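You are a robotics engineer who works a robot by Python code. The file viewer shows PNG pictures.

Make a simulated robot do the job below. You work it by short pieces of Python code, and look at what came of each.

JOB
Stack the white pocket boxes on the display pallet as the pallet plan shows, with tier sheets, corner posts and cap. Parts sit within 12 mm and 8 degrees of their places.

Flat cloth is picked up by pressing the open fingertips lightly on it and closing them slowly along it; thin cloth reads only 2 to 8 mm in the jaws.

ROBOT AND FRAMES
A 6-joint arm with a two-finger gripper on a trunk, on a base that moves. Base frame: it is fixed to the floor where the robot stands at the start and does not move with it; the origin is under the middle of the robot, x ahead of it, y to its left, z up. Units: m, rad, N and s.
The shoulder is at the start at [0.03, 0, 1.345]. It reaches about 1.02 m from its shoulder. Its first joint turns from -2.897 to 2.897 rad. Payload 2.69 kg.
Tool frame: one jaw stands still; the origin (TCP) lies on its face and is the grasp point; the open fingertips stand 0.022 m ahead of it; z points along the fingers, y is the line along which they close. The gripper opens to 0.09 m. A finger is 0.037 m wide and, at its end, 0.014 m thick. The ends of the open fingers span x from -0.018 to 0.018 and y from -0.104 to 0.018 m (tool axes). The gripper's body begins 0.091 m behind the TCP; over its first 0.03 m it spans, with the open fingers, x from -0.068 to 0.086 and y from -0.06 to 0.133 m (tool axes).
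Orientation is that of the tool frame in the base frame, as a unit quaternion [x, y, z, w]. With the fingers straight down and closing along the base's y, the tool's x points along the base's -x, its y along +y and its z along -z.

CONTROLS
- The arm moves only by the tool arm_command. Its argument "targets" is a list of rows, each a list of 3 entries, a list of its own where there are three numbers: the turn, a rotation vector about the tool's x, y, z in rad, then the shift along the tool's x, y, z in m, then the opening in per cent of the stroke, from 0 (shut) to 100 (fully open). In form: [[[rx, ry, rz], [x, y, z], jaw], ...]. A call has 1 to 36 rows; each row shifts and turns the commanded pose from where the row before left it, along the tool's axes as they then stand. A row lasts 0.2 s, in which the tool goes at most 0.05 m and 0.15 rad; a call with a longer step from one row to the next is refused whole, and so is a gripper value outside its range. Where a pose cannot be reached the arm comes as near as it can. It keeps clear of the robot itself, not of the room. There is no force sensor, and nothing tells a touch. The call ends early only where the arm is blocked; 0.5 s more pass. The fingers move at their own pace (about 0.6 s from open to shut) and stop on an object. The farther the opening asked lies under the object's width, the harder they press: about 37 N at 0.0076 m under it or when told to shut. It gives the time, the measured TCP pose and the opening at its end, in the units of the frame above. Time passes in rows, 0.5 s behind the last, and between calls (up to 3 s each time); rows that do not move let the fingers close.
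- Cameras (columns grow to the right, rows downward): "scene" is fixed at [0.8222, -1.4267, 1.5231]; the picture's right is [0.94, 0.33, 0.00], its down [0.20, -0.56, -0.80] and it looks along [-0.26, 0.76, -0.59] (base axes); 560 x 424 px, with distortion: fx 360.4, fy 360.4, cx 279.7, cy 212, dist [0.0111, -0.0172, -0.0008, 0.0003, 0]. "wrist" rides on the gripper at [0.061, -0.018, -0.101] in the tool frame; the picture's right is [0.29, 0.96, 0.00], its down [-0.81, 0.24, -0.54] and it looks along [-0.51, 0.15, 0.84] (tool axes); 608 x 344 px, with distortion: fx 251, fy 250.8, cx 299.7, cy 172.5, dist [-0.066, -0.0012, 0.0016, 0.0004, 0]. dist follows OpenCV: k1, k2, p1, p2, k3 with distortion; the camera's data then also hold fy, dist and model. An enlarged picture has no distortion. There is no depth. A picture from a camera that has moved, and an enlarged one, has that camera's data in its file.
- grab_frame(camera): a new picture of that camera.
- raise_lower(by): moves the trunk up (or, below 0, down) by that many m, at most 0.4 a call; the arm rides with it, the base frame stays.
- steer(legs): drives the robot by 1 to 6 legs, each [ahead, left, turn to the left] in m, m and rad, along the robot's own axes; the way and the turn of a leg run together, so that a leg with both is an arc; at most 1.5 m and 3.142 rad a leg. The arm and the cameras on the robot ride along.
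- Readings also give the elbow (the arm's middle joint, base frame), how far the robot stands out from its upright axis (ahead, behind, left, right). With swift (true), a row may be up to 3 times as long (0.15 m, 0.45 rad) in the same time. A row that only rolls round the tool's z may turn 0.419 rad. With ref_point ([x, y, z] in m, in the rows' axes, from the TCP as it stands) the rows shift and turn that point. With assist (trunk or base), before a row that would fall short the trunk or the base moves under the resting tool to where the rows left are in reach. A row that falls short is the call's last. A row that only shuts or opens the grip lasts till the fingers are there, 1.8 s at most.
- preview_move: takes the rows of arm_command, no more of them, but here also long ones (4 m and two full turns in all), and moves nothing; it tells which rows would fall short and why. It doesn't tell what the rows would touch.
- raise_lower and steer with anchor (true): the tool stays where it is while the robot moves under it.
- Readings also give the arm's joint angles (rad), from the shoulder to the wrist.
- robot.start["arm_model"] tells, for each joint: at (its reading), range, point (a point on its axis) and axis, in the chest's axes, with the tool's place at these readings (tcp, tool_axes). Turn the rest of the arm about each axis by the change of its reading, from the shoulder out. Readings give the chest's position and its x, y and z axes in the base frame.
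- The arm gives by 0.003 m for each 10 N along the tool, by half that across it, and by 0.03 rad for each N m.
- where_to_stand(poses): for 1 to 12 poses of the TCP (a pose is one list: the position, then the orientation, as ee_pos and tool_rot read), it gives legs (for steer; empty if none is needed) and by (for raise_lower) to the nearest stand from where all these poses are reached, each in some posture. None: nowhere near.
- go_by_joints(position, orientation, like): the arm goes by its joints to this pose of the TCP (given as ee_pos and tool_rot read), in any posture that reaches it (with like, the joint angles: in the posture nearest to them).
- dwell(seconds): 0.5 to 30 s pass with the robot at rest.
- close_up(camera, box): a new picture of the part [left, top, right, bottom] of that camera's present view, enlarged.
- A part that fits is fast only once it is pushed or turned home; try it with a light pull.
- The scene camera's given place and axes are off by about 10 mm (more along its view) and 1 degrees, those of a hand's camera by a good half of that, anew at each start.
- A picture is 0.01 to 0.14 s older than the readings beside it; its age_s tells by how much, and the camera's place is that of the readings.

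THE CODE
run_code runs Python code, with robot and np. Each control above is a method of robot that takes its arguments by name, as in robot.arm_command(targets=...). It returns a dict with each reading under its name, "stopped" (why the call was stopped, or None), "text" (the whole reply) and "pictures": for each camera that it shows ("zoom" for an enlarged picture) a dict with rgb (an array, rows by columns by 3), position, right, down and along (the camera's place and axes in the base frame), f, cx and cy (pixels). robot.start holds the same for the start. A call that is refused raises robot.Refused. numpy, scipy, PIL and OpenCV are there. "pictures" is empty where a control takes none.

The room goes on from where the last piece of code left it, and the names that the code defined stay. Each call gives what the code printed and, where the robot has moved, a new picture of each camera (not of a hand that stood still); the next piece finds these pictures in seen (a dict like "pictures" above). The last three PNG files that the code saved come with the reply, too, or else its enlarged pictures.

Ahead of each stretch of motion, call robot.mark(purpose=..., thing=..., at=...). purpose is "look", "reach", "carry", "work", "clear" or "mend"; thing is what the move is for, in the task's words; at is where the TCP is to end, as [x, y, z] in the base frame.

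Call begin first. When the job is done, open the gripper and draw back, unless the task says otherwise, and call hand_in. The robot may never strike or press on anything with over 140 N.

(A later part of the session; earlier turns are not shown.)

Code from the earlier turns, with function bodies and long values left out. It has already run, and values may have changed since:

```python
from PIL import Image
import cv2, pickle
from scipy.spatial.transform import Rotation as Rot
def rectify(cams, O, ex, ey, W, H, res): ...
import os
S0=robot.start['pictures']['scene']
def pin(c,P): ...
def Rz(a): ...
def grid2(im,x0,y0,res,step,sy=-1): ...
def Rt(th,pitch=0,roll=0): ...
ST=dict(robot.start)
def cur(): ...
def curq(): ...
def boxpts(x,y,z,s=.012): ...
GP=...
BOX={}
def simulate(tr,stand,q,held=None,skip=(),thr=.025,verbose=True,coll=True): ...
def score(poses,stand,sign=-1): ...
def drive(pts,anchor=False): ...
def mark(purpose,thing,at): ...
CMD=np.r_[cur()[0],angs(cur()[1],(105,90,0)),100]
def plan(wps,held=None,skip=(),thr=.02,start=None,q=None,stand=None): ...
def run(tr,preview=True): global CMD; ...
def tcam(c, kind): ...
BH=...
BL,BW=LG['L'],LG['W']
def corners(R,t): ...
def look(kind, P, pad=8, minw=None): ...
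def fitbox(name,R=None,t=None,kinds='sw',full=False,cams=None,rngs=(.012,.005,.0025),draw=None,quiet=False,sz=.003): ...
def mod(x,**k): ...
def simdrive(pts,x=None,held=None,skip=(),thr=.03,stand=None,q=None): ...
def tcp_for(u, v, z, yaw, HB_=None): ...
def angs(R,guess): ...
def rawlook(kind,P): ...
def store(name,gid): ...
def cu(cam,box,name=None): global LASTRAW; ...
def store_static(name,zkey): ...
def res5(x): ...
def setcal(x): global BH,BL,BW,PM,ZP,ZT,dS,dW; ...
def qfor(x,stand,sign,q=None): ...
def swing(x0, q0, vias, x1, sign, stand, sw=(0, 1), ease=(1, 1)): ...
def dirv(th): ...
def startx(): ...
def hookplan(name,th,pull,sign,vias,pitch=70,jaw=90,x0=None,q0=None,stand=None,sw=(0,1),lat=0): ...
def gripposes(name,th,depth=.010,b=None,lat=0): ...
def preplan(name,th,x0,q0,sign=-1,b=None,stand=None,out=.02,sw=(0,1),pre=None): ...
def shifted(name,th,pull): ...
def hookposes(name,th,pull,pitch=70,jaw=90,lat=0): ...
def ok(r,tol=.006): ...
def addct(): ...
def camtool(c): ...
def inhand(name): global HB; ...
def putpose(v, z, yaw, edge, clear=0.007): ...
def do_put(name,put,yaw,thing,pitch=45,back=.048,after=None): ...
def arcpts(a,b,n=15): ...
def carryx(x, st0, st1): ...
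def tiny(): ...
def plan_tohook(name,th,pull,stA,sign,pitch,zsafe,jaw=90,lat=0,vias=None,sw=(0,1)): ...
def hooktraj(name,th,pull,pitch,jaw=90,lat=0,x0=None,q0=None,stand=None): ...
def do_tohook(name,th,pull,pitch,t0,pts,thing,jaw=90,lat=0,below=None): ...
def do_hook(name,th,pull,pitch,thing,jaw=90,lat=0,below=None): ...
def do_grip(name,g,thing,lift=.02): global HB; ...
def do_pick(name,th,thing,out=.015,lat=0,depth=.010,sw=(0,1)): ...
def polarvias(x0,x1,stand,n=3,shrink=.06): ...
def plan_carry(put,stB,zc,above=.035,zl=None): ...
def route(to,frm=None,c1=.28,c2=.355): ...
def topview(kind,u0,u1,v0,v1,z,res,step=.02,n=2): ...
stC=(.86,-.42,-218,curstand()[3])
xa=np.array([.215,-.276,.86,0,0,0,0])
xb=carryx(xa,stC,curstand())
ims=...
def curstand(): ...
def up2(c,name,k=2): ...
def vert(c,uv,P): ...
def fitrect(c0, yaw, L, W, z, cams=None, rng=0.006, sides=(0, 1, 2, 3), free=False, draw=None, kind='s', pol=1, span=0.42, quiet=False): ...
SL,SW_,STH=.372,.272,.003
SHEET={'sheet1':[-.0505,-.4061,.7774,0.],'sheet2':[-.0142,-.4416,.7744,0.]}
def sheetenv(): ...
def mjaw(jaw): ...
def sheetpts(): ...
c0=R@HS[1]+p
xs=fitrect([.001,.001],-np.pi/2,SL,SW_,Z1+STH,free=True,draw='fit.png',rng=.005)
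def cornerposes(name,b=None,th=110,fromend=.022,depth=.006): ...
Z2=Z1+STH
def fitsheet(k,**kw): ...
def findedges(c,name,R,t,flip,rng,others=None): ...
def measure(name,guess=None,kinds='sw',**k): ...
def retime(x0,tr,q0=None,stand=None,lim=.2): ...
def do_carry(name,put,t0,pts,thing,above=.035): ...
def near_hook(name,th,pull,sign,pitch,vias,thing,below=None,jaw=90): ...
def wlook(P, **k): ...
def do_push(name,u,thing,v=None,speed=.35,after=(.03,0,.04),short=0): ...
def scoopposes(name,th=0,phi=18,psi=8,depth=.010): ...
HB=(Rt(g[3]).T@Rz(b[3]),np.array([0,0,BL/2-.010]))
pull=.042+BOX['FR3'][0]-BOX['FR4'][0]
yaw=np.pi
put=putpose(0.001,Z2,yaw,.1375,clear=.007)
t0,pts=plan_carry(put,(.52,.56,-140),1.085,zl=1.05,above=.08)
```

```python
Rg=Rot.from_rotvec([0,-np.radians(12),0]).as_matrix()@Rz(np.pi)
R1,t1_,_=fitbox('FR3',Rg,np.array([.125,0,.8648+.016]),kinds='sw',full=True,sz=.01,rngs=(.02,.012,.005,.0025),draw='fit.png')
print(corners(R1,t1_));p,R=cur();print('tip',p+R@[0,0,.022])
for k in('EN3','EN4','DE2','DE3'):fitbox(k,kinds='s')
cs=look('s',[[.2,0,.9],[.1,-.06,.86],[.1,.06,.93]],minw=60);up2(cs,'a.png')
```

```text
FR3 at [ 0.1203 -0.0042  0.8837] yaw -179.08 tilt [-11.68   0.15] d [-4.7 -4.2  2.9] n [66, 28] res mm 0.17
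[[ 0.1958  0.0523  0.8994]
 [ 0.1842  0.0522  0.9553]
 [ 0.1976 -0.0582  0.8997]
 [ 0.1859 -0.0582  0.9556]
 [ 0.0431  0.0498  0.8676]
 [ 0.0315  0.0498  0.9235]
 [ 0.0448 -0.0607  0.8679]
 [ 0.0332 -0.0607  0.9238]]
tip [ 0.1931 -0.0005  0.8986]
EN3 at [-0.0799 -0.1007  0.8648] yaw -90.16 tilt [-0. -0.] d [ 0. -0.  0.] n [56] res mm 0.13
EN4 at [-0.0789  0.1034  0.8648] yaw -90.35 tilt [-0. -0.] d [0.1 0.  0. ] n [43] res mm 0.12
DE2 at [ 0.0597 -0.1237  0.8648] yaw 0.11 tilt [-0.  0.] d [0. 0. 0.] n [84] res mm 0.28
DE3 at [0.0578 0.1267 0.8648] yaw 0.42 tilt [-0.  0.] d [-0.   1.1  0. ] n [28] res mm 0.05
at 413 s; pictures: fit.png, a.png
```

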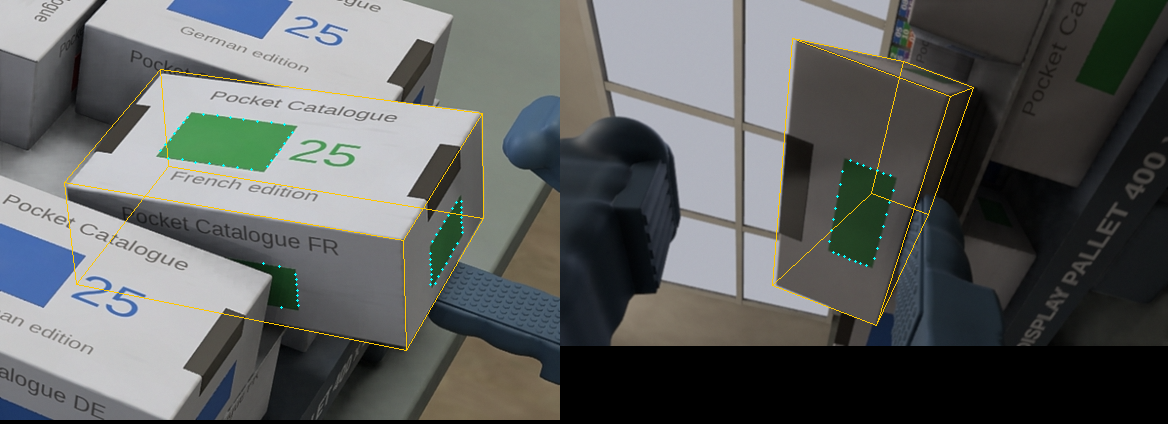

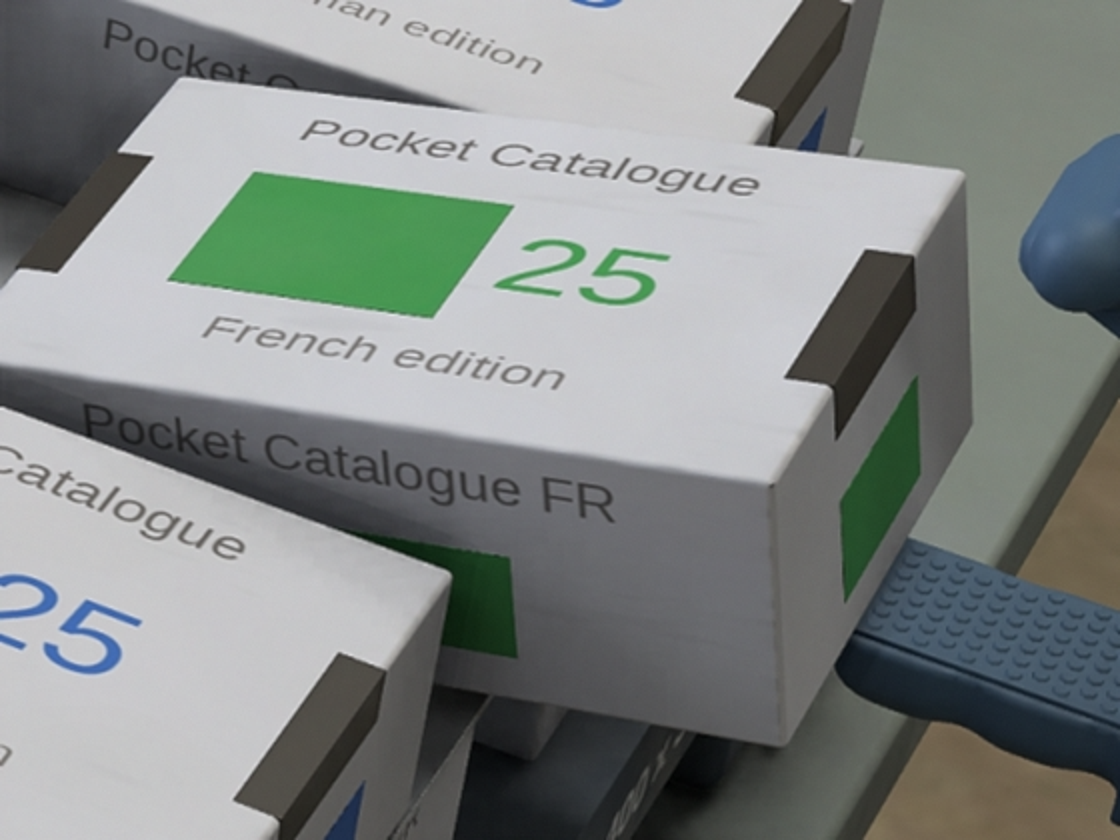

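```python
x0=startx();e=mod(x0,du=-.021,z=Z2-.001,pi=0)
tr=plan([(e,.12,.2),(mod(e,dz=-.008),.12,.1)],skip=['FR3'],thr=.012)
mark('mend','FR pocket box: lower it flat onto the tier sheet',tr[-1]);r=run(tr);ok(r)
R1,t1_,_=fitbox('FR3',Rz(np.pi),np.array([.101,-.003,Z2]),kinds='sw',full=True,sz=.003,draw='fit.png')
measure('FR3',[.101,-.003,Z2,np.pi],kinds='s')
```

```text
10 rows err 0.0000 q_end [ -43.   84.   82.   83.  -88. -105.] margins [119.  34.  59.  79.  27.  67.] min|j6| 88 maxstep 0.01
t 415.7 tcp [0.1926 0.0011 0.8562] ang [ 0.24  0.16 -0.08] w 0.081 q [ -44.   83.   82.   83.  -88. -105.] stand [   0.516    0.557 -140.093    1.202]
  err mm [-1.5  1.6  0.4] deg [-0.01 -0.16  0.11]
FR3 at [ 0.0988 -0.0023  0.8654] yaw 179.32 tilt [0.96 0.24] d [-2.2  0.7  0.6] n [28, 20] res mm 0.15
FR3 at [ 0.0993 -0.0003  0.8648] yaw -179.95 tilt [ 0. -0.] d [-1.7  2.7  0. ] n [28] res mm 0.02
at 416 s; pictures: scene, wrist, fit.png
```

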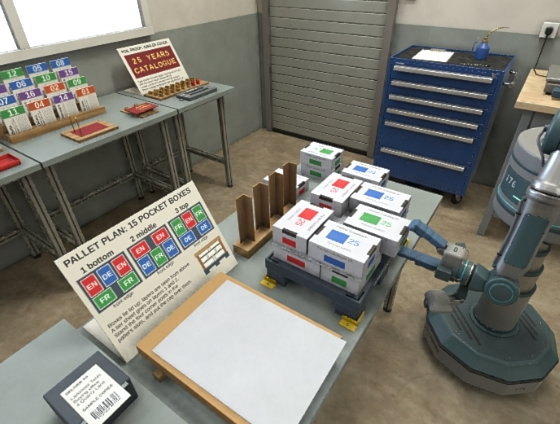

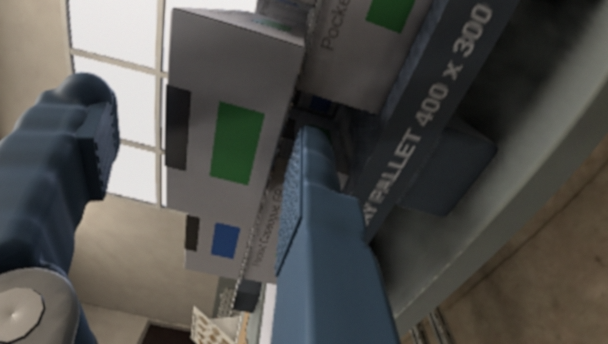

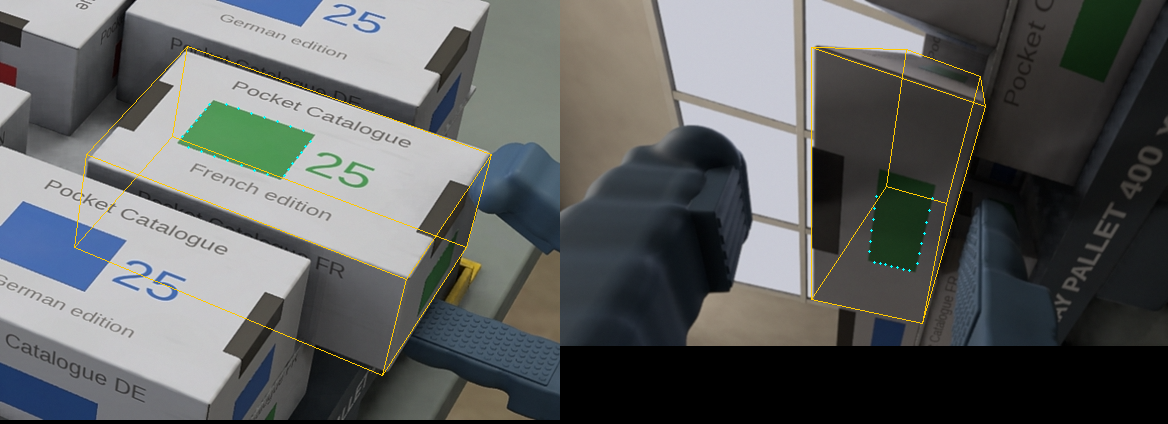

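```python
def do_put(name,put,yaw,thing,pitch=45,back=.052):
    R=Rt(*put[3:6]);c=put[:3]+R@HB[1];half=BL/2 if abs(np.cos(yaw))>.7 else BW/2;z=put[2]-.0003
    d=dirv(put[3]);o=mod(put,dz=-.008,jaw=90);o[:3]+=d*back
    tip=.022*np.cos(np.radians(pitch));ready=np.array([c[0]+half+tip+.016,c[1],z+.030+.022*np.sin(np.radians(pitch))+.002,0,pitch,0,90])
    tr=plan([(put,.25,.15),(put,1,.05,.3),(mod(put,jaw=85),1,.05,.6),(mod(put,dz=-.008,jaw=90),1,.05,.35),(o,.5,.05),(o,1,.05,.2),(ready,.6,.3)],thr=.012)
    mark('carry',thing,put);r=run(tr);ok(r)
    measure(name,[c[0],c[1],z,yaw],kinds='s',draw='fit.png')
x0=startx();o=mod(x0,u=.214,v=0,th=0,pi=0,ro=0)
tr=plan([(o,.4,.05),(o,1,.05,.2),(mod(o,z=Z2+.032),.6,.2)],thr=.012);r=run(tr);ok(r)
measure('FR3',kinds='s');assert abs(BOX['FR3'][0]-.099)<.003
do_push('FR3',.0570,'FR pocket box: push it to layer 2, front middle',v=0,speed=.25,after=(.045,0,.02))
for k in('EN3','EN4','DE2','DE3'):measure(k,kinds='s')
xs=fitrect([-.0142,-.4416],0,.3732,.2729,.7774,draw='top.png');SHEET['sheet2']=[xs[0],xs[1],.7744,xs[2]];sheetenv()
stC=(.84,-.44,-220,curstand()[3]);xa=np.array([.225,-.441,.88,0,0,0,25]);xb=carryx(xa,stC,curstand());print(xb,score([xa,[.1735,-.441,.774,0,0,0],[.205,-.441,.768,0,0,0]],stC))
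```

```text
5 rows err 0.0000 q_end [ -45.   78.   87.   86.  -89. -105.] margins [119.  35.  60.  78.  26.  67.] min|j6| 88 maxstep 0.06
   near: fixed-FR3 9mm@0
t 417.0 tcp [ 0.2135 -0.0009  0.8964] ang [-0.22 -0.16  0.08] w 0.081 q [ -46.   78.   87.   86.  -89. -105.] stand [   0.516    0.557 -140.093    1.202]
  err mm [-0.5 -0.9 -0.4] deg [-0.08  0.16 -0.22]
FR3 at [ 0.0992 -0.0003  0.8648] yaw -179.93 tilt [ 0. -0.] d [-0.1  0.   0. ] n [28] res mm 0.02
FR3 at [ 0.1014 -0.0022  0.8647] yaw 179.49 tilt [0.46 0.01] d [ 2.2 -1.8 -0.1] n [5] res mm 0.03
10 rows err 0.0000 q_end [ -44.   75.   89.   84.  -88. -105.] margins [119.  40.  58.  79.  26.  66.] min|j6| 87 maxstep 0.05
t 419.4 tcp [ 0.2025 -0.0021  0.9177] ang [-0.17 -0.23  0.03] w 0.081 q [ -45.   75.   89.   85.  -89. -106.] stand [   0.516    0.557 -140.093    1.202]
  err mm [-0.7 -0.6  0.9] deg [-0.03  0.23 -0.17]
FR3 at [ 0.0596 -0.0004  0.8648] yaw 179.75 tilt [ 0. -0.] d [ 2.6 -0.4  0. ] n [28] res mm 0.01
EN3 at [-0.08   -0.1006  0.8648] yaw -90.17 tilt [-0. -0.] d [-0.1 -0.   0. ] n [56] res mm 0.13
EN4 at [-0.079   0.1034  0.8648] yaw -90.35 tilt [-0. -0.] d [0. 0. 0.] n [43] res mm 0.11
DE2 at [ 0.0596 -0.1237  0.8648] yaw 0.12 tilt [-0.  0.] d [-0.  0.  0.] n [84] res mm 0.27
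DE3 at [0.0577 0.1267 0.8648] yaw 0.38 tilt [-0.  0.] d [-0.1  1.1  0. ] n [28] res mm 0.05
rect centre [-0.0188 -0.4409] yaw 0.81 size [0.3732 0.2729] inliers [21, 25, 25, 20] offs [0.0, -0.1, 0.0, -0.1]
[ 0.4095 -0.049   0.88   79.9066  0.      0.     25.    ] (np.float64(11.108137177463968), array([[ -43.,   77.,  116.,    3., -104.,  -89.],
       [ -42.,   92.,   94.,    2.,  -96.,  -90.],
       [ -43.,   93.,   98.,    3., -101.,  -89.]]))
at 419 s; pictures: scene, wrist, fit.png, top.png
```

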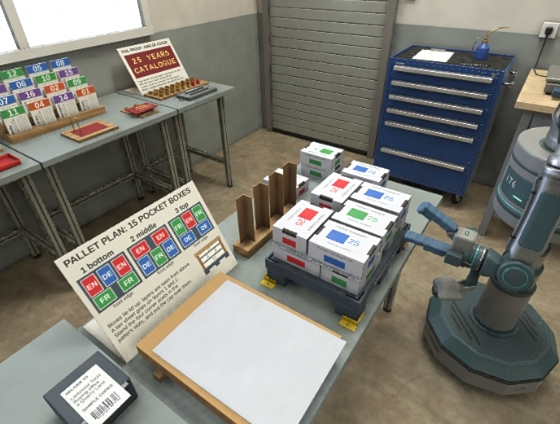

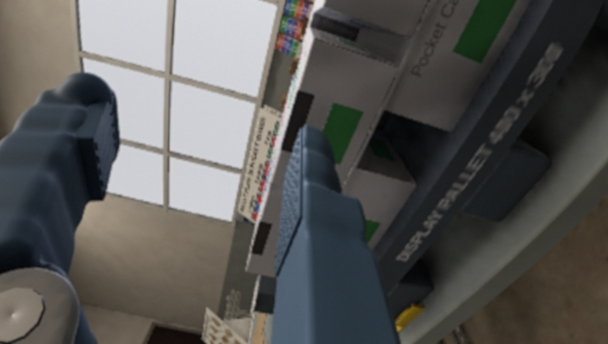

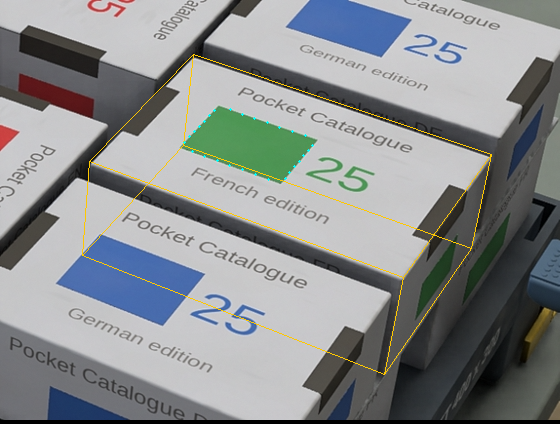

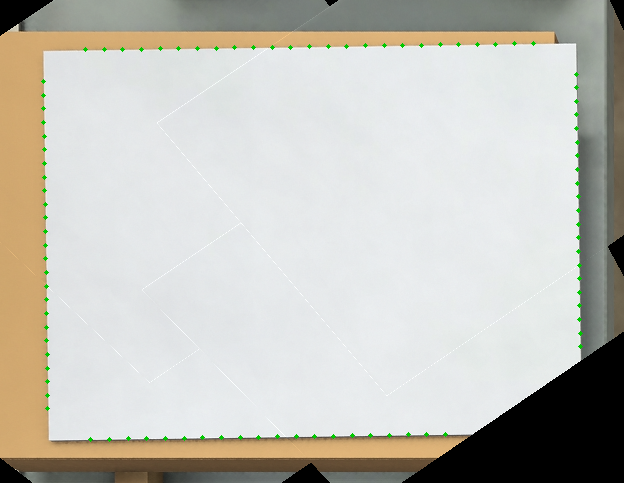

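```python
import glob
fs=sorted(glob.glob('/workdir/runs/start0/*scene*.png'),key=os.path.getmtime);print(len(fs),fs[:2],fs[-1])
c0=tcam(S0,'s');ims=[]
for f in fs[24:36]:
    c=dict(c0,rgb=np.array(Image.open(f).convert('RGB')));im=grid2(rectify([c],np.array([.11,-.26,.7774]),np.array([1.,0,0]),np.array([0,-1.,0]),.12,.12,.0006),.11,-.26,.0006,.02);cv2.putText(im,os.path.basename(f)[:4],(120,190),0,.6,(255,0,0),2);ims.append(im)
Image.fromarray(np.vstack([np.hstack(ims[:6]),np.hstack(ims[6:])])).save('a.png')
```

```text
Traceback (most recent call last):
  File "code101", line 3, in <module>
    fs=sorted(glob.glob('/workdir/runs/start0/*scene*.png'),key=os.path.getmtime);print(len(fs),fs[:2],fs[-1])
                                                                                                       ~~^^^^
IndexError: list index out of range
at 419 s; pictures: none, as the robot has not moved
```

```python
fs=sorted(os.listdir('.'));print(len(fs),fs[:12],[f for f in fs if 'zoom' not in f][:40])
```

```text
22 ['.link', '.mark', '.new', '.shown', 'a.png', 'b.png', 'faces.png', 'fit.png', 'floor.png', 'jaw.png', 'jaw2.png', 'jaw3.png'] ['.link', '.mark', '.new', '.shown', 'a.png', 'b.png', 'faces.png', 'fit.png', 'floor.png', 'jaw.png', 'jaw2.png', 'jaw3.png', 'n.png', 'now.json', 'pics', 'plan.png', 'printed.txt', 'side.png', 'slots.png', 'sm.png', 'top.png', 'wm.png']
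at 419 s; pictures: none, as the robot has not moved
```

```python
fs=sorted([f for f in os.listdir('pics') if 'scene' in f and f.endswith('png')],key=lambda f:int(f.split('_')[0]));print(len(fs),fs[20:40])
c0=tcam(S0,'s');ims=[]
for f in fs[23:35]:
    c=dict(c0,rgb=np.array(Image.open('pics/'+f).convert('RGB')));im=grid2(rectify([c],np.array([.11,-.26,.7774]),np.array([1.,0,0]),np.array([0,-1.,0]),.12,.12,.0006),.11,-.26,.0006,.02);cv2.putText(im,f[:4],(120,190),0,.6,(255,0,0),2);ims.append(im)
if len(ims)==12:Image.fromarray(np.vstack([np.hstack(ims[:6]),np.hstack(ims[6:])])).save('a.png')
```

```text
61 ['215_scene.png', '220_scene.png', '226_scene.png', '234_scene.png', '241_scene.png', '246_scene.png', '252_scene.png', '260_scene.png', '267_scene.png', '277_scene.png', '288_scene.png', '293_scene.png', '303_scene.png', '309_scene.png', '315_scene.png', '322_scene.png', '328_scene.png', '336_scene.png', '338_scene.png', '345_scene.png']
at 419 s; pictures: a.png
```

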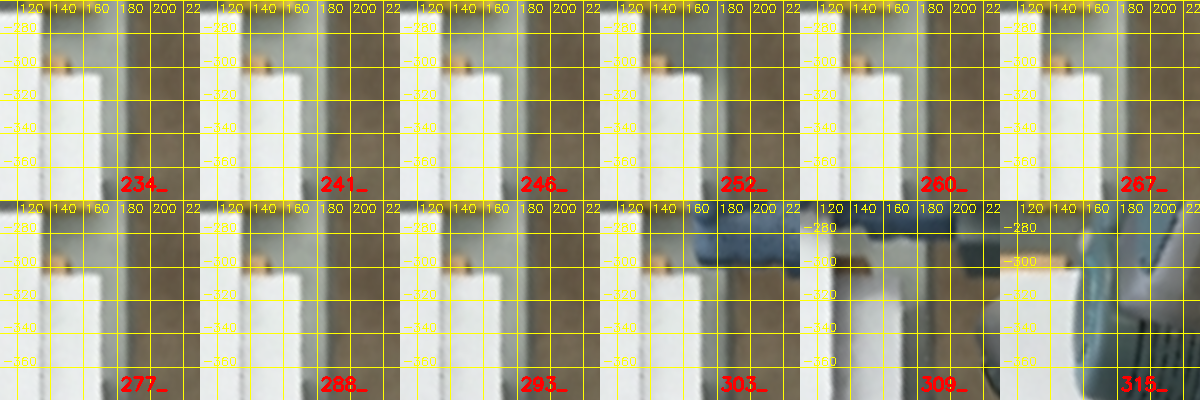

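```python
ims=[]
for f in fs[32:38]:
    c=dict(c0,rgb=np.array(Image.open('pics/'+f).convert('RGB')));im=grid2(rectify([c],np.array([-.24,-.52,.7774]),np.array([1.,0,0]),np.array([0,-1.,0]),.08,.08,.0004),-.24,-.52,.0004,.02);cv2.putText(im,f[:4],(120,190),0,.6,(255,0,0),2);ims.append(im)
Image.fromarray(np.hstack(ims)).save('a.png')
```

```text
at 419 s; pictures: a.png
```

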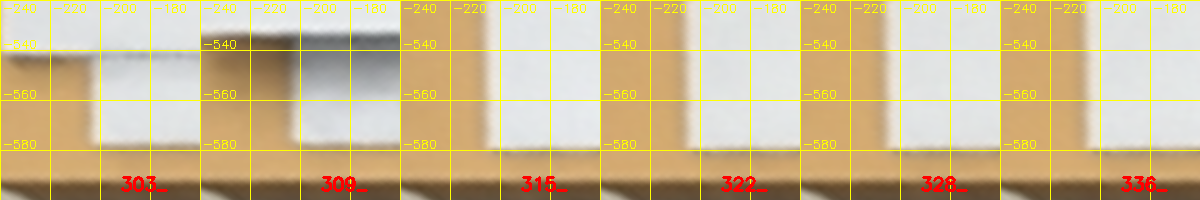

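```python
GP['block']=np.vstack([boxpts((-.058,.058),(.075,.135),(-.15,-.091),.02),boxpts((-.04,.04),(.04,.115),(-.18,-.145),.02)])
tr=plan([(mod(CMD,du=.05,jaw=70),1,.4),(xb,.8,.3)],thr=.025);tr=retime(startx(),tr);o=simulate(tr,curstand(),curq(),verbose=False,thr=.015)
pts=route(stC[:3]);simdrive(pts,x=xb,q=o[0][-1],thr=.04);assert np.degrees(o[2]).min()>7 and not o[4]
mark('reach','second tier sheet',[.172,-.441,.7744]);r=run(tr);ok(r,.01);r=drive(pts)
CMD[3]=(CMD[3]+180)%360-180
pre=np.array([.203,-.4383,.7744-.005,0,0,0,25]);tr=plan([(mod(pre,du=.008,dz=.02),.8,.2),(pre,.5,.2)]);r=run(tr);ok(r)
cw=wlook([[.16,-.44,.77],[.16,-.39,.74],[.16,-.39,.79],[.16,-.48,.78]],pad=10);up2(cw,'a.png')
print(pin(cw,[[.15,-.39,.74],[.15,-.42,.74],[.1673,-.40,.7774],[.1673,-.40,.7744]])*2)
```

```text
13 rows err 0.0000 q_end [ -43.   77.  116.    3. -104.  -89.] margins [111.  41.  30.  78.  11.  67.] min|j6| 88 maxstep 0.18
drive: top 0.42 frame 0.50 bench 0.93 {} end tcp [ 0.225 -0.441  0.88 ]
t 422.5 tcp [ 0.4097 -0.0485  0.8803] ang [80.06 -0.04  0.18] w 0.0228 q [ -43.   77.  117.    3. -104.  -89.] stand [   0.517    0.556 -140.093    1.202]
  err mm [0.2 0.5 0.3] deg [-0.07 -0.17  0.16]
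t 428.3 tcp [ 0.2214 -0.4374  0.8808] ang [ 0.36 -0.04  0.18] w 0.0228 q [ -43.   77.  117.    3. -104.  -89.] stand [   0.837   -0.434 -219.974    1.202]
5 rows err 0.0000 q_end [ -43.   93.   98.    3. -101.  -89.] margins [121.  25.  32. 161.  11.  83.] min|j6| 101 maxstep 0.10
   near: fixed-sheet2 14mm@4
t 429.8 tcp [ 0.2014 -0.4389  0.7686] ang [-0.1   0.15 -0.19] w 0.0228 q [ -44.   92.   98.    4. -101.  -89.] stand [   0.836   -0.434 -219.86     1.202]
  err mm [-1.6 -0.6 -0.8] deg [ 0.19 -0.15 -0.1 ]
[[803.9521 186.4418]
 [723.0632 379.3958]
 [531.7297 199.5035]
 [554.0722 206.7874]]
at 430 s; pictures: scene, wrist, a.png
```

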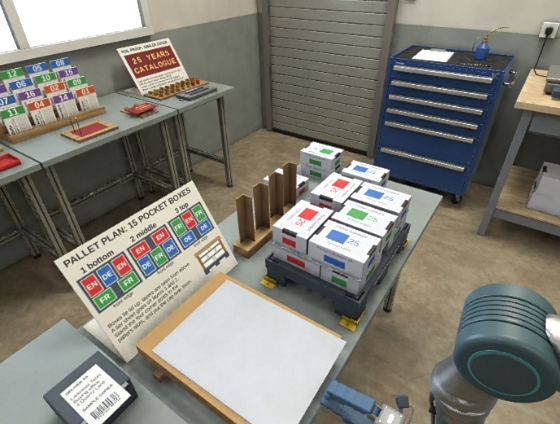

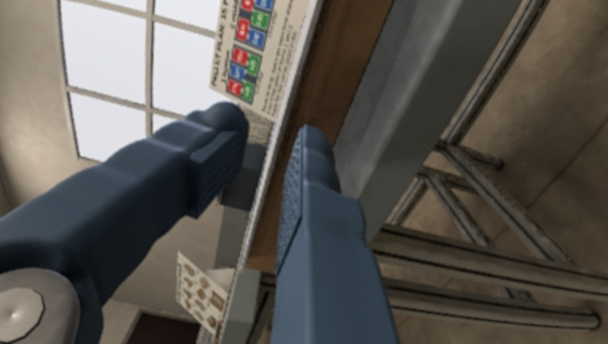

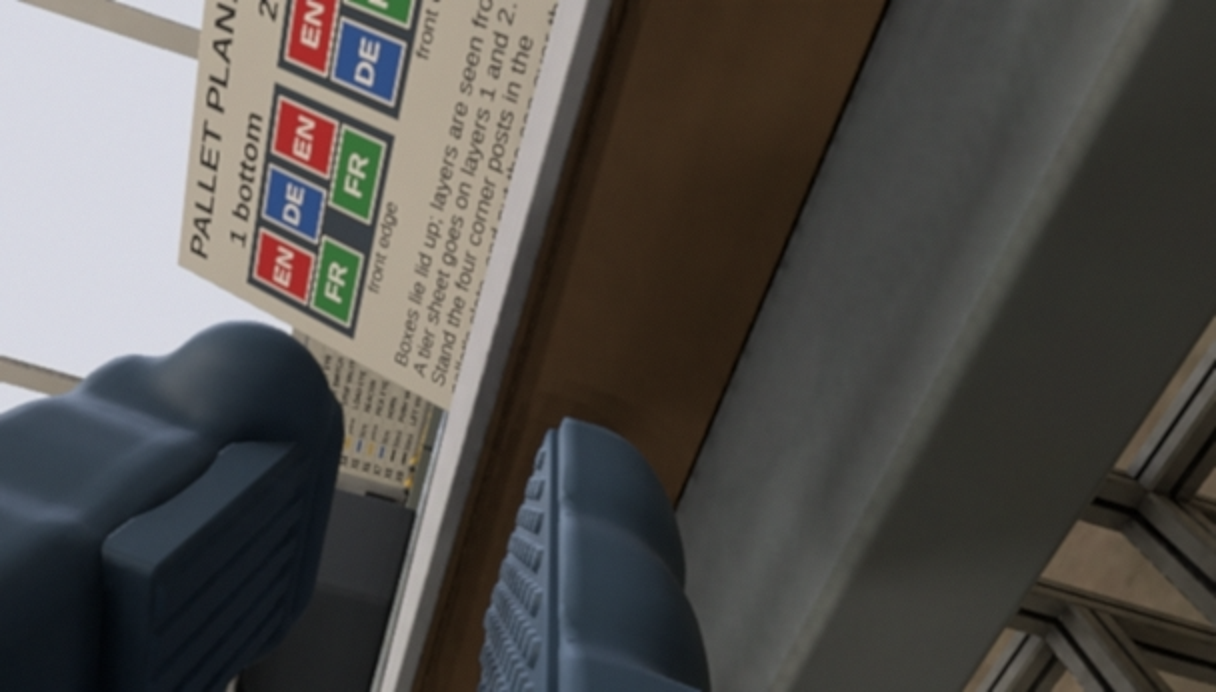

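```python
g=np.array([.1718,-.4383,.7744-.001,0,0,0,25])
tr=plan([(mod(g,dz=-.004),.2,.1),(mod(g,jaw=18),1,.1,.3),(mod(g,jaw=0),1,.05,.4),(mod(g,jaw=0),1,.1,.6)],thr=.003,skip=['sheet2'])
r=run(tr);ok(r);print(ST['width'])
xs=fitrect([-.0188,-.4409],np.radians(.8),.3732,.2729,.7774)
if ST['width']>.0008:
    tr=plan([(mod(CMD,du=.025),.15,.1)],thr=.003,skip=['sheet2']);mark('work','second tier sheet: draw it out for a full grip',tr[-1]);r=run(tr);ok(r)
    xs=fitrect([xs[0]+.025,xs[1]],xs[2],.3732,.2729,.7774,draw='top.png')
cw=wlook([cur()[0]],minw=130);Image.fromarray(cw['rgb']).save('a.png')
```

```text
12 rows err 0.0000 q_end [-43.  92.  94.   3. -96. -90.] margins [121.  25.  50. 160.  15.  82.] min|j6| 96 maxstep 0.02
   near: fixed-cap -0mm@8
t 432.9 tcp [ 0.1732 -0.4385  0.7737] ang [0.12 0.18 0.03] w 0.0026 q [-43.  91.  95.   3. -96. -90.] stand [   0.836   -0.434 -219.86     1.202]
  err mm [ 1.4 -0.2  0.3] deg [-0.03 -0.18  0.12]
0.0026
rect centre [-0.0194 -0.4389] yaw -0.13 size [0.3732 0.2729] inliers [9, 25, 0, 7] offs [0.6, 0.1, 2.6, 1.2]
6 rows err 0.0000 q_end [ -43.   92.   98.    3. -100.  -89.] margins [121.  26.  49. 161.  15.  83.] min|j6| 96 maxstep 0.02
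   near: fixed-cap 3mm@0
t 434.4 tcp [ 0.1956 -0.4371  0.7748] ang [0.12 0.18 0.03] w 0.0026 q [ -43.   92.   98.    3. -100.  -89.] stand [   0.836   -0.434 -219.86     1.202]
  err mm [-1.2  1.2  1.4] deg [-0.03 -0.18  0.12]
rect centre [-0.0012 -0.4391] yaw 0.40 size [0.3732 0.2729] inliers [2, 9, 20, 19] offs [-1.3, 1.2, -0.0, 0.1]
at 435 s; pictures: scene, wrist, top.png, a.png
```

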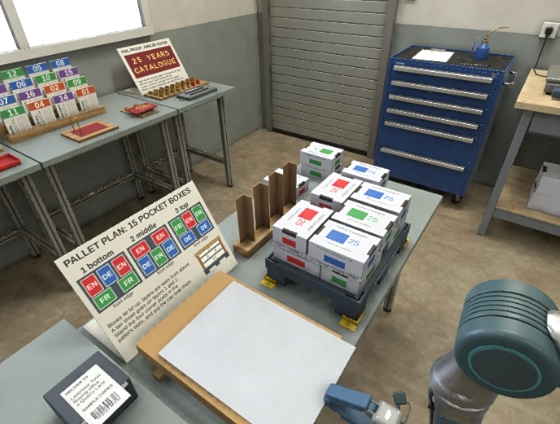

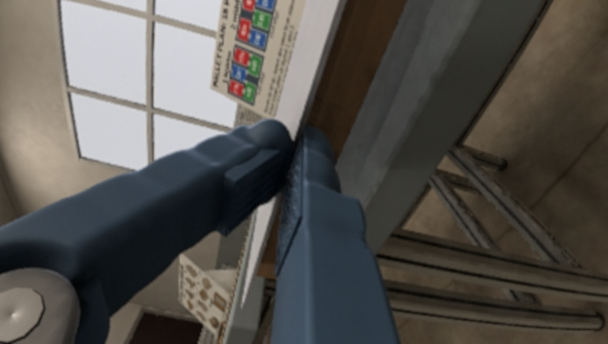

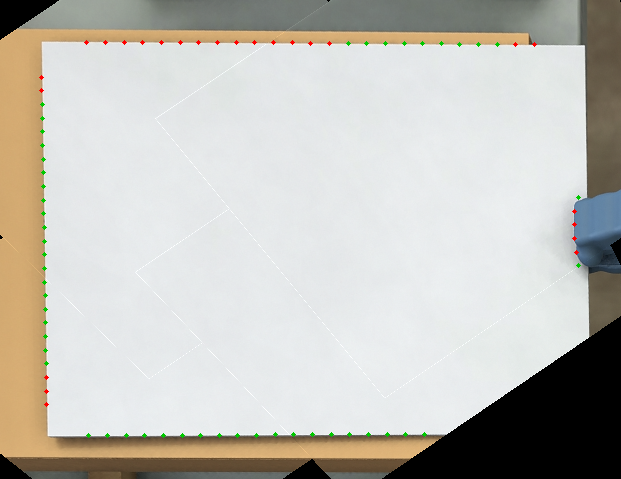

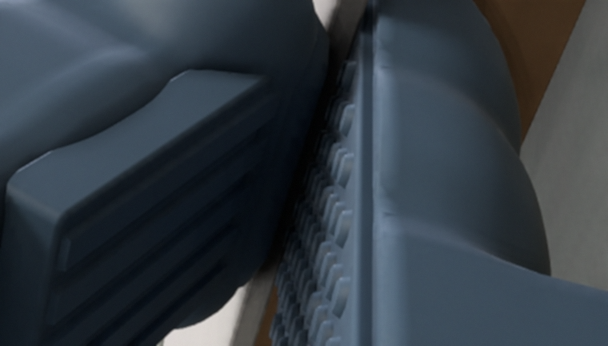

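```python
x0=startx();x0[3:6]=0;a=mod(x0,z=.7738)
tr=plan([(mod(a,jaw=18),1,.05,.5),(mod(a,dz=-.004,jaw=18),1,.05,.3),(mod(a,dz=-.004,du=-.014,jaw=18),.2,.1),(mod(a,du=-.014,jaw=18),1,.1,.3)],thr=.005,skip=['sheet2'])
mark('reach','second tier sheet',tr[-1]);r=run(tr);ok(r)
xs=fitrect([.004,-.44],np.radians(.6),.3732,.2729,.7774,draw='top.png',rng=.008)
p,R=cur();print('pinch inside edge by',xs[0]+.186-p[0])
```

```text
9 rows err 0.0000 q_end [-43.  92.  96.   3. -98. -89.] margins [121.  26.  49. 161.  15.  83.] min|j6| 98 maxstep 0.02
t 436.7 tcp [ 0.1822 -0.4378  0.7727] ang [ 0.01 -0.16  0.08] w 0.0163 q [-43.  92.  96.   3. -98. -89.] stand [   0.836   -0.434 -219.86     1.202]
  err mm [ 0.6 -0.8 -1.1] deg [-0.08  0.16  0.01]
rect centre [ 0.0051 -0.4403] yaw 0.76 size [0.3732 0.2729] inliers [15, 25, 25, 18] offs [-0.0, -0.1, 0.0, -0.1]
pinch inside edge by 0.008852308638369721
at 437 s; pictures: scene, wrist, top.png
```

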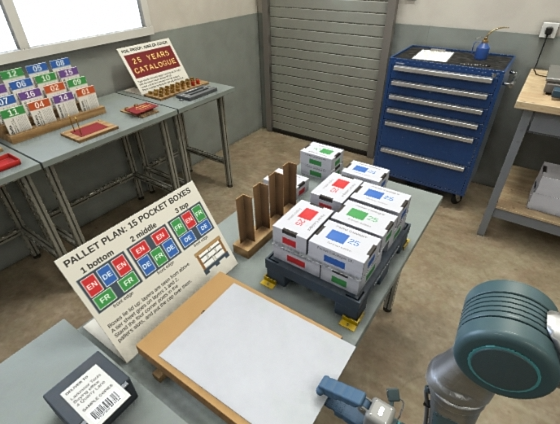

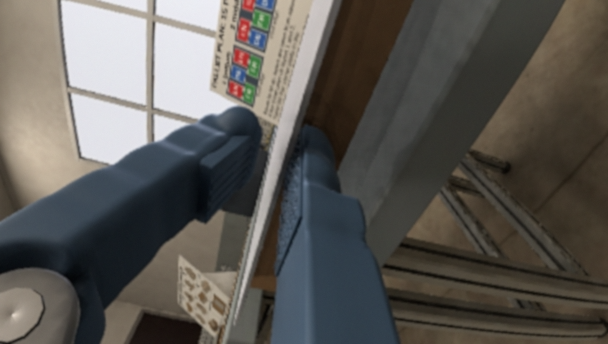

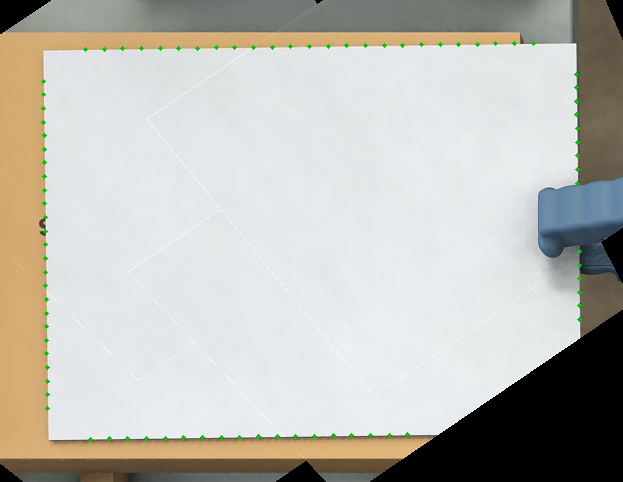

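```python
p,R=cur();Rl=Rt(angs(R,CMD[3:6])[0]);HS=(Rl.T@Rz(xs[2]),Rl.T@(np.array([xs[0],xs[1],p[2]])-p));print(HS[1])
del SHEET['sheet2'];sheetenv();Z3=Z2+BH
pz,Rg=tcp_for(.0005,-.031,Z3,-np.pi/2,HS);put=np.r_[pz,angs(Rg,(-90,0,0))[0],0,0,0];print(put)
st0=curstand();stD=(.60,-.44,st0[2],st0[3]);xa=mod(put,z=Z3+.04);xb=carryx(xa,stD,st0);x0=mod(startx(),z=.7742,pi=0,ro=0)
print(score([xa,put,mod(put,dv=-.05),mod(put,dv=0)],stD))
tr=plan([(mod(x0,jaw=0),1,.05,.4),(mod(x0,jaw=0),1,.05,.6),(mod(x0,dz=.03,jaw=0),.3,.3),(mod(x0,z=Z3+.035,du=-.01,jaw=0),.9,.5),([.17,-.33,Z3+.04,-45,0,0,0],.9,.6),(xb,.9,.3)],held=sheetpts(),thr=.025)
q0=simulate(tr,st0,curq(),verbose=False,coll=False)[0][-1];pts=[stD[:3]];simdrive(pts,x=xb,q=q0,held=sheetpts())
```

```text
[-0.0024  0.      0.1771]
[  0.0006  -0.2082   0.9219 -90.7473   0.       0.       0.    ]
(np.float64(22.19018650752091), array([[ -42.,   72.,   85.,   93.,  -91., -113.],
       [ -42.,   77.,   81.,   93.,  -91., -112.],
       [ -47.,   77.,   80.,   97.,  -93., -112.],
       [ -42.,   77.,   81.,   93.,  -91., -112.]]))
24 rows err 0.0000 q_end [ -42.   72.   85.   93.  -91. -113.] margins [115.  26.  30.  71.  17.  59.] min|j6| 85 maxstep 0.17
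   near: held-cap -6mm@0, fixed-cap 10mm@0, moving-cap 21mm@2
drive: top 0.41 frame 0.49 bench 1.85 {('fixed', 'DE2'): (np.float64(0.026), 3), ('fixed', 'EN3'): (np.float64(0.028), 9)} end tcp [ 0.0006 -0.2082  0.9619]
at 437 s; pictures: none, as the robot has not moved
```

```python
mark('carry','second tier sheet onto layer 2',put);r=run(tr);ok(r,.012);assert ST['width']>.002
r=drive(pts);assert not r['stopped']
tr=plan([(mod(put,dz=.018),.5,.2)],held=sheetpts(),thr=.012);r=run(tr);ok(r)
p,R=cur();c0=R@HS[1]+p;print('expected',c0)
xs=fitrect(c0,-np.pi/2,SL,SW_,c0[2]+STH,free=True,draw='fit.png',rng=.008)
Image.fromarray(topview('s',-.28,.2,-.62,-.26,.7744,.0006,.05)).save('top.png')
```

```text
t 442.1 tcp [ 0.2403 -0.2028  0.9611] ang [-91.13   0.19   0.22] w 0.0026 q [ -43.   71.   86.   94.  -91. -112.] stand [   0.834   -0.434 -219.86     1.201]
  err mm [ 3.5 -0.6 -0.8] deg [-0.19  0.22 -0.38]
t 444.2 tcp [ 0.0031 -0.2068  0.9607] ang [-91.13   0.19   0.22] w 0.0026 q [ -43.   71.   86.   93.  -91. -112.] stand [   0.598   -0.438 -219.802    1.202]
2 rows err 0.0000 q_end [ -42.   74.   84.   93.  -91. -112.] margins [122.  44.  62.  71.  24.  60.] min|j6| 91 maxstep 0.03
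   near: fixed-DE2 8mm@1, fixed-EN3 11mm@1
t 444.9 tcp [ 0.001  -0.2082  0.9401] ang [-90.72  -0.1   -0.15] w 0.0026 q [ -43.   74.   83.   93.  -91. -112.] stand [   0.598   -0.438 -219.802    1.202]
  err mm [0.4 0.  0.2] deg [ 0.1  -0.15  0.03]
expected [ 0.0008 -0.031   0.9404]
rect centre [ 0.0009 -0.0299] yaw -89.83 size [0.376  0.2725] inliers [11, 6, 1, 1] offs [-0.0, -0.0, 0.4, 0.1]
at 445 s; pictures: scene, wrist, fit.png, top.png
```

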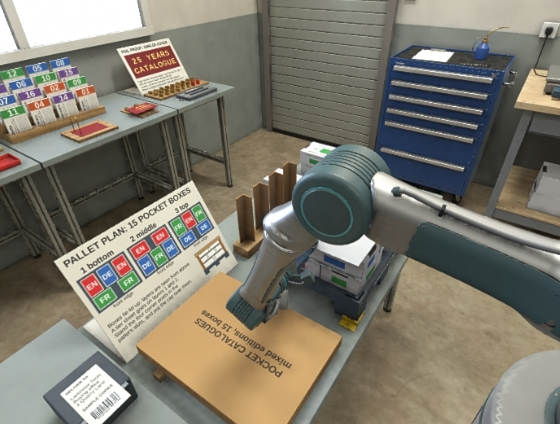

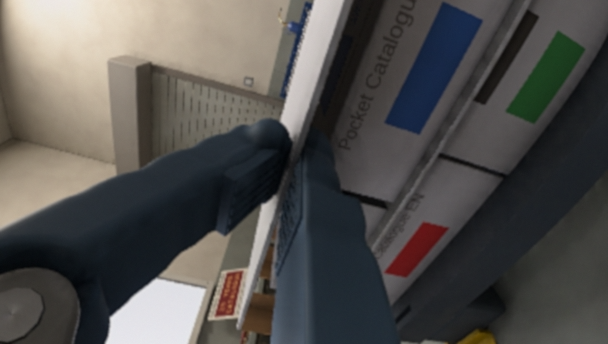

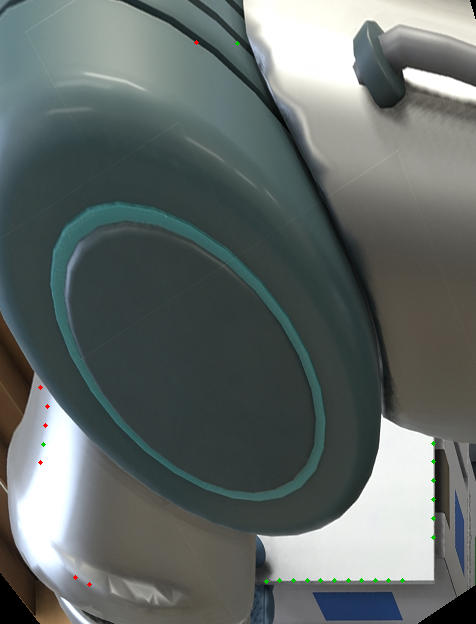

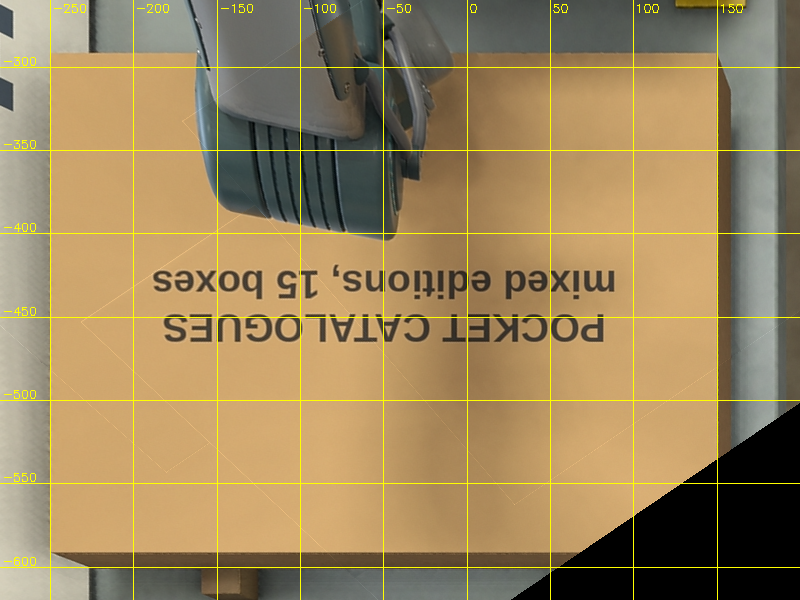

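```python
put=mod(put,dz=.0005,du=-.0002)
o=mod(put,dv=-.043,dz=-.004,jaw=20)
tr=plan([(put,.2,.1),(put,1,.05,.3),(mod(put,jaw=20),1,.05,.5),(mod(put,dz=-.004,jaw=20),1,.05,.3),(o,.35,.05),(o,1,.05,.2),(mod(o,z=Z3+.005,th=-90),.3,.1)],thr=.012)
r=run(tr);ok(r)
xs=fitrect([.0005,-.031],-np.pi/2,.3732,.2729,Z3+STH,sides=(0,1),draw='fit.png',span=.46)
cw=wlook([cur()[0]+[0,.03,0]],minw=150);Image.fromarray(cw['rgb']).save('a.png');print(pin(cw,[[.03,xs[1]-.1866,Z3+STH],[.03,xs[1]-.1866,Z3],[.05,xs[1]-.1866,Z3+STH],[.05,xs[1]-.1866,Z3]]))
```

```text
14 rows err 0.0000 q_end [ -47.   76.   82.   96.  -92. -112.] margins [117.  40.  64.  67.  22.  60.] min|j6| 91 maxstep 0.03
   near: fixed-DE2 7mm@1, block-cap 9mm@8, fixed-EN3 10mm@3
t 448.8 tcp [ 0.0005 -0.2503  0.9264] ang [-90.22  -0.14   0.18] w 0.018 q [ -47.   76.   82.   96.  -93. -112.] stand [   0.598   -0.438 -219.802    1.202]
  err mm [ 0.   0.8 -0.5] deg [ 0.14  0.18 -0.22]
rect centre [ 0.0008 -0.0304] yaw -89.98 size [0.3732 0.2729] inliers [3, 5, 0, 0] offs [-0.0, 0.0, 0.0, 0.0]
[[ 377.4029  -27.341 ]
 [ 398.8612  -20.7434]
 [ 427.7201 -185.5584]
 [ 450.8051 -177.8535]]
at 449 s; pictures: scene, wrist, fit.png, a.png
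```

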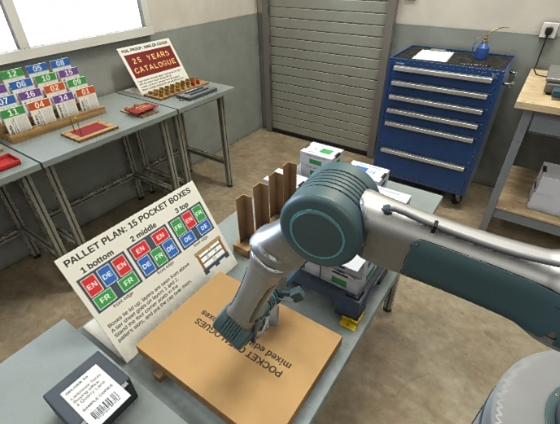

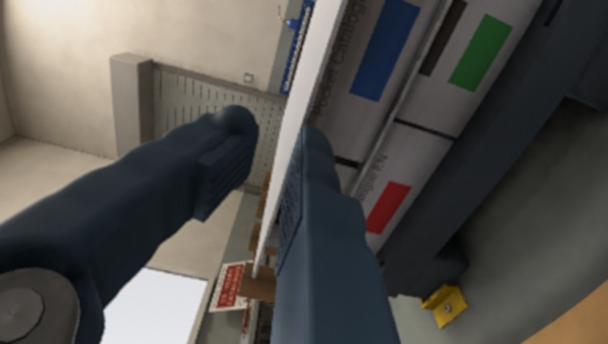

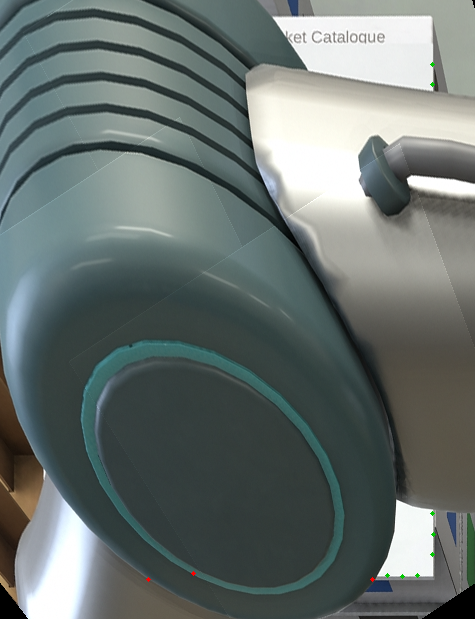

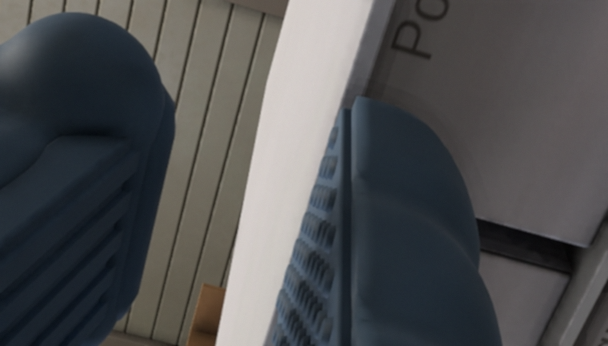

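```python
e=mod(CMD,v=-.186-.0216-.003,th=-90)
tr=plan([(e,.18,.1)],thr=.005);mark('work','second tier sheet: push it square onto layer 2',e);r=run(tr);ok(r)
xs=fitrect([.0008,-.003],-np.pi/2,.3732,.2729,Z3+STH,sides=(0,1),draw='fit.png',span=.46)
```

```text
7 rows err 0.0000 q_end [ -42.   76.   83.   93.  -91. -111.] margins [118.  42.  64.  68.  23.  61.] min|j6| 91 maxstep 0.01
t 450.7 tcp [ 0.0018 -0.2112  0.9276] ang [-89.82   0.01   0.08] w 0.018 q [ -43.   76.   83.   93.  -91. -111.] stand [   0.598   -0.438 -219.802    1.202]
  err mm [ 1.4 -0.6  0.7] deg [-0.01  0.08  0.18]
rect centre [-0.0003 -0.0025] yaw -89.57 size [0.3732 0.2729] inliers [8, 5, 0, 0] offs [-0.0, -0.1, 0.0, 0.0]
at 451 s; pictures: scene, wrist, fit.png
```

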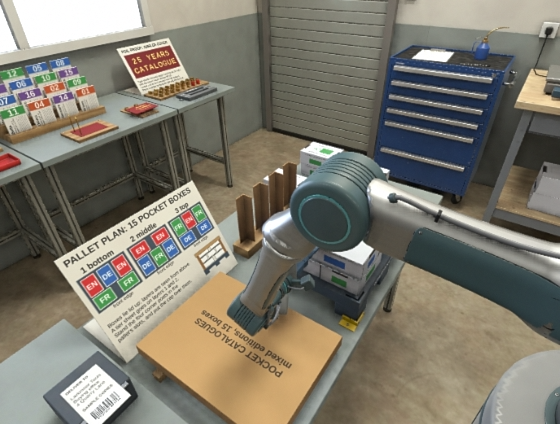

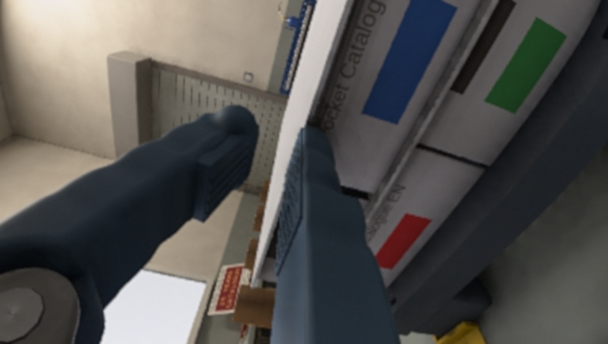

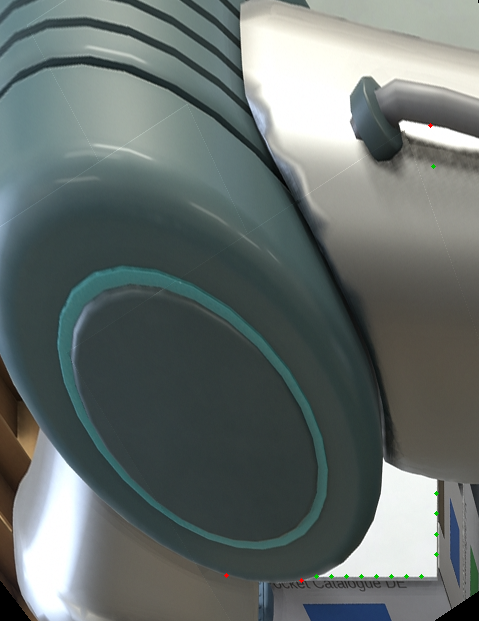

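```python
x0=startx();e=mod(x0,dv=.0025,du=-.001,dth=-.25)
tr=plan([(e,.05,.1),(e,1,.05,.3),(mod(e,dv=-.02),.4,.1),(mod(e,dv=-.04,dz=.07,jaw=60),.8,.2)],thr=.005);r=run(tr);ok(r)
SHEET['sheet2']=[0,0,Z3,-np.pi/2];sheetenv();Z4=Z3+STH
measure('FR4',kinds='s');measure('FR5',kinds='s');print(BOX['FR4'],BOX['FR5'])
pull=.043+BOX['FR4'][0]-BOX['FR5'][0];print(pull)
t0,pts,t2,q2,stA=plan_tohook('FR4',180,pull,(-.45,.93,-75),-1,68,1.02,vias=[[.1,-.22,1.08]])
t3,q3=preplan('FR4',180,t2[-1],q2,b=shifted('FR4',180,pull),stand=stA,out=.012);tiny()
```

```text
8 rows err 0.0000 q_end [ -46.   67.   89.   96.  -93. -114.] margins [118.  42.  58.  68.  22.  58.] min|j6| 91 maxstep 0.07
t 452.7 tcp [-0.0005 -0.2492  0.9972] ang [-90.3    0.01   0.08] w 0.0539 q [ -47.   67.   88.   96.  -93. -115.] stand [   0.6     -0.437 -219.802    1.202]
  err mm [-1.3 -0.6 -0.4] deg [-0.   -0.   -0.23]
FR4 at [-0.335   0.4685  0.7779] yaw 0.05 tilt [0. 0.] d [0. 0. 0.] n [0] res mm -1.00
FR5 at [-0.3336  0.4728  0.7209] yaw -0.65 tilt [0. 0.] d [0. 0. 0.] n [0] res mm -1.00
[np.float64(-0.3350027445721085), np.float64(0.46854158107524363), np.float64(0.7779332022983448), np.float64(0.0009130123001051836)] [np.float64(-0.3336161381413994), np.float64(0.4728273289297179), np.float64(0.7208556317906087), np.float64(-0.011419238018594452)]
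0.04161339356929089
24 rows err 0.0000 q_end [  -1.   28.  121. -137.  -32.  -21.] margins [118.  52.   2.  27.  23.  59.] min|j6| 32 maxstep 0.20
[[   0.59    0.37 -185.  ]
 [  -0.45    0.93  -75.  ]] [[ 0.32 -0.75  0.61]
 [ 0.28 -1.36  1.92]]
drive: top 0.30 frame 0.37 bench 0.42 {} end tcp [-0.2266  0.4685  1.02  ]
14 rows err 0.0000 q_end [   5.   47.  121. -110.  -23.  -57.] margins [158.  65.  26.  29.  84. 106.] min|j6| 22 maxstep 0.15
11 rows err 0.0000 q_end [  49.   95.   71. -123.  -97.  -79.] margins [113.  23.  25.  41.  18.  93.] min|j6| 26 maxstep 0.18
   near: fixed-FR4 19mm@10
at 453 s; pictures: scene, wrist
```

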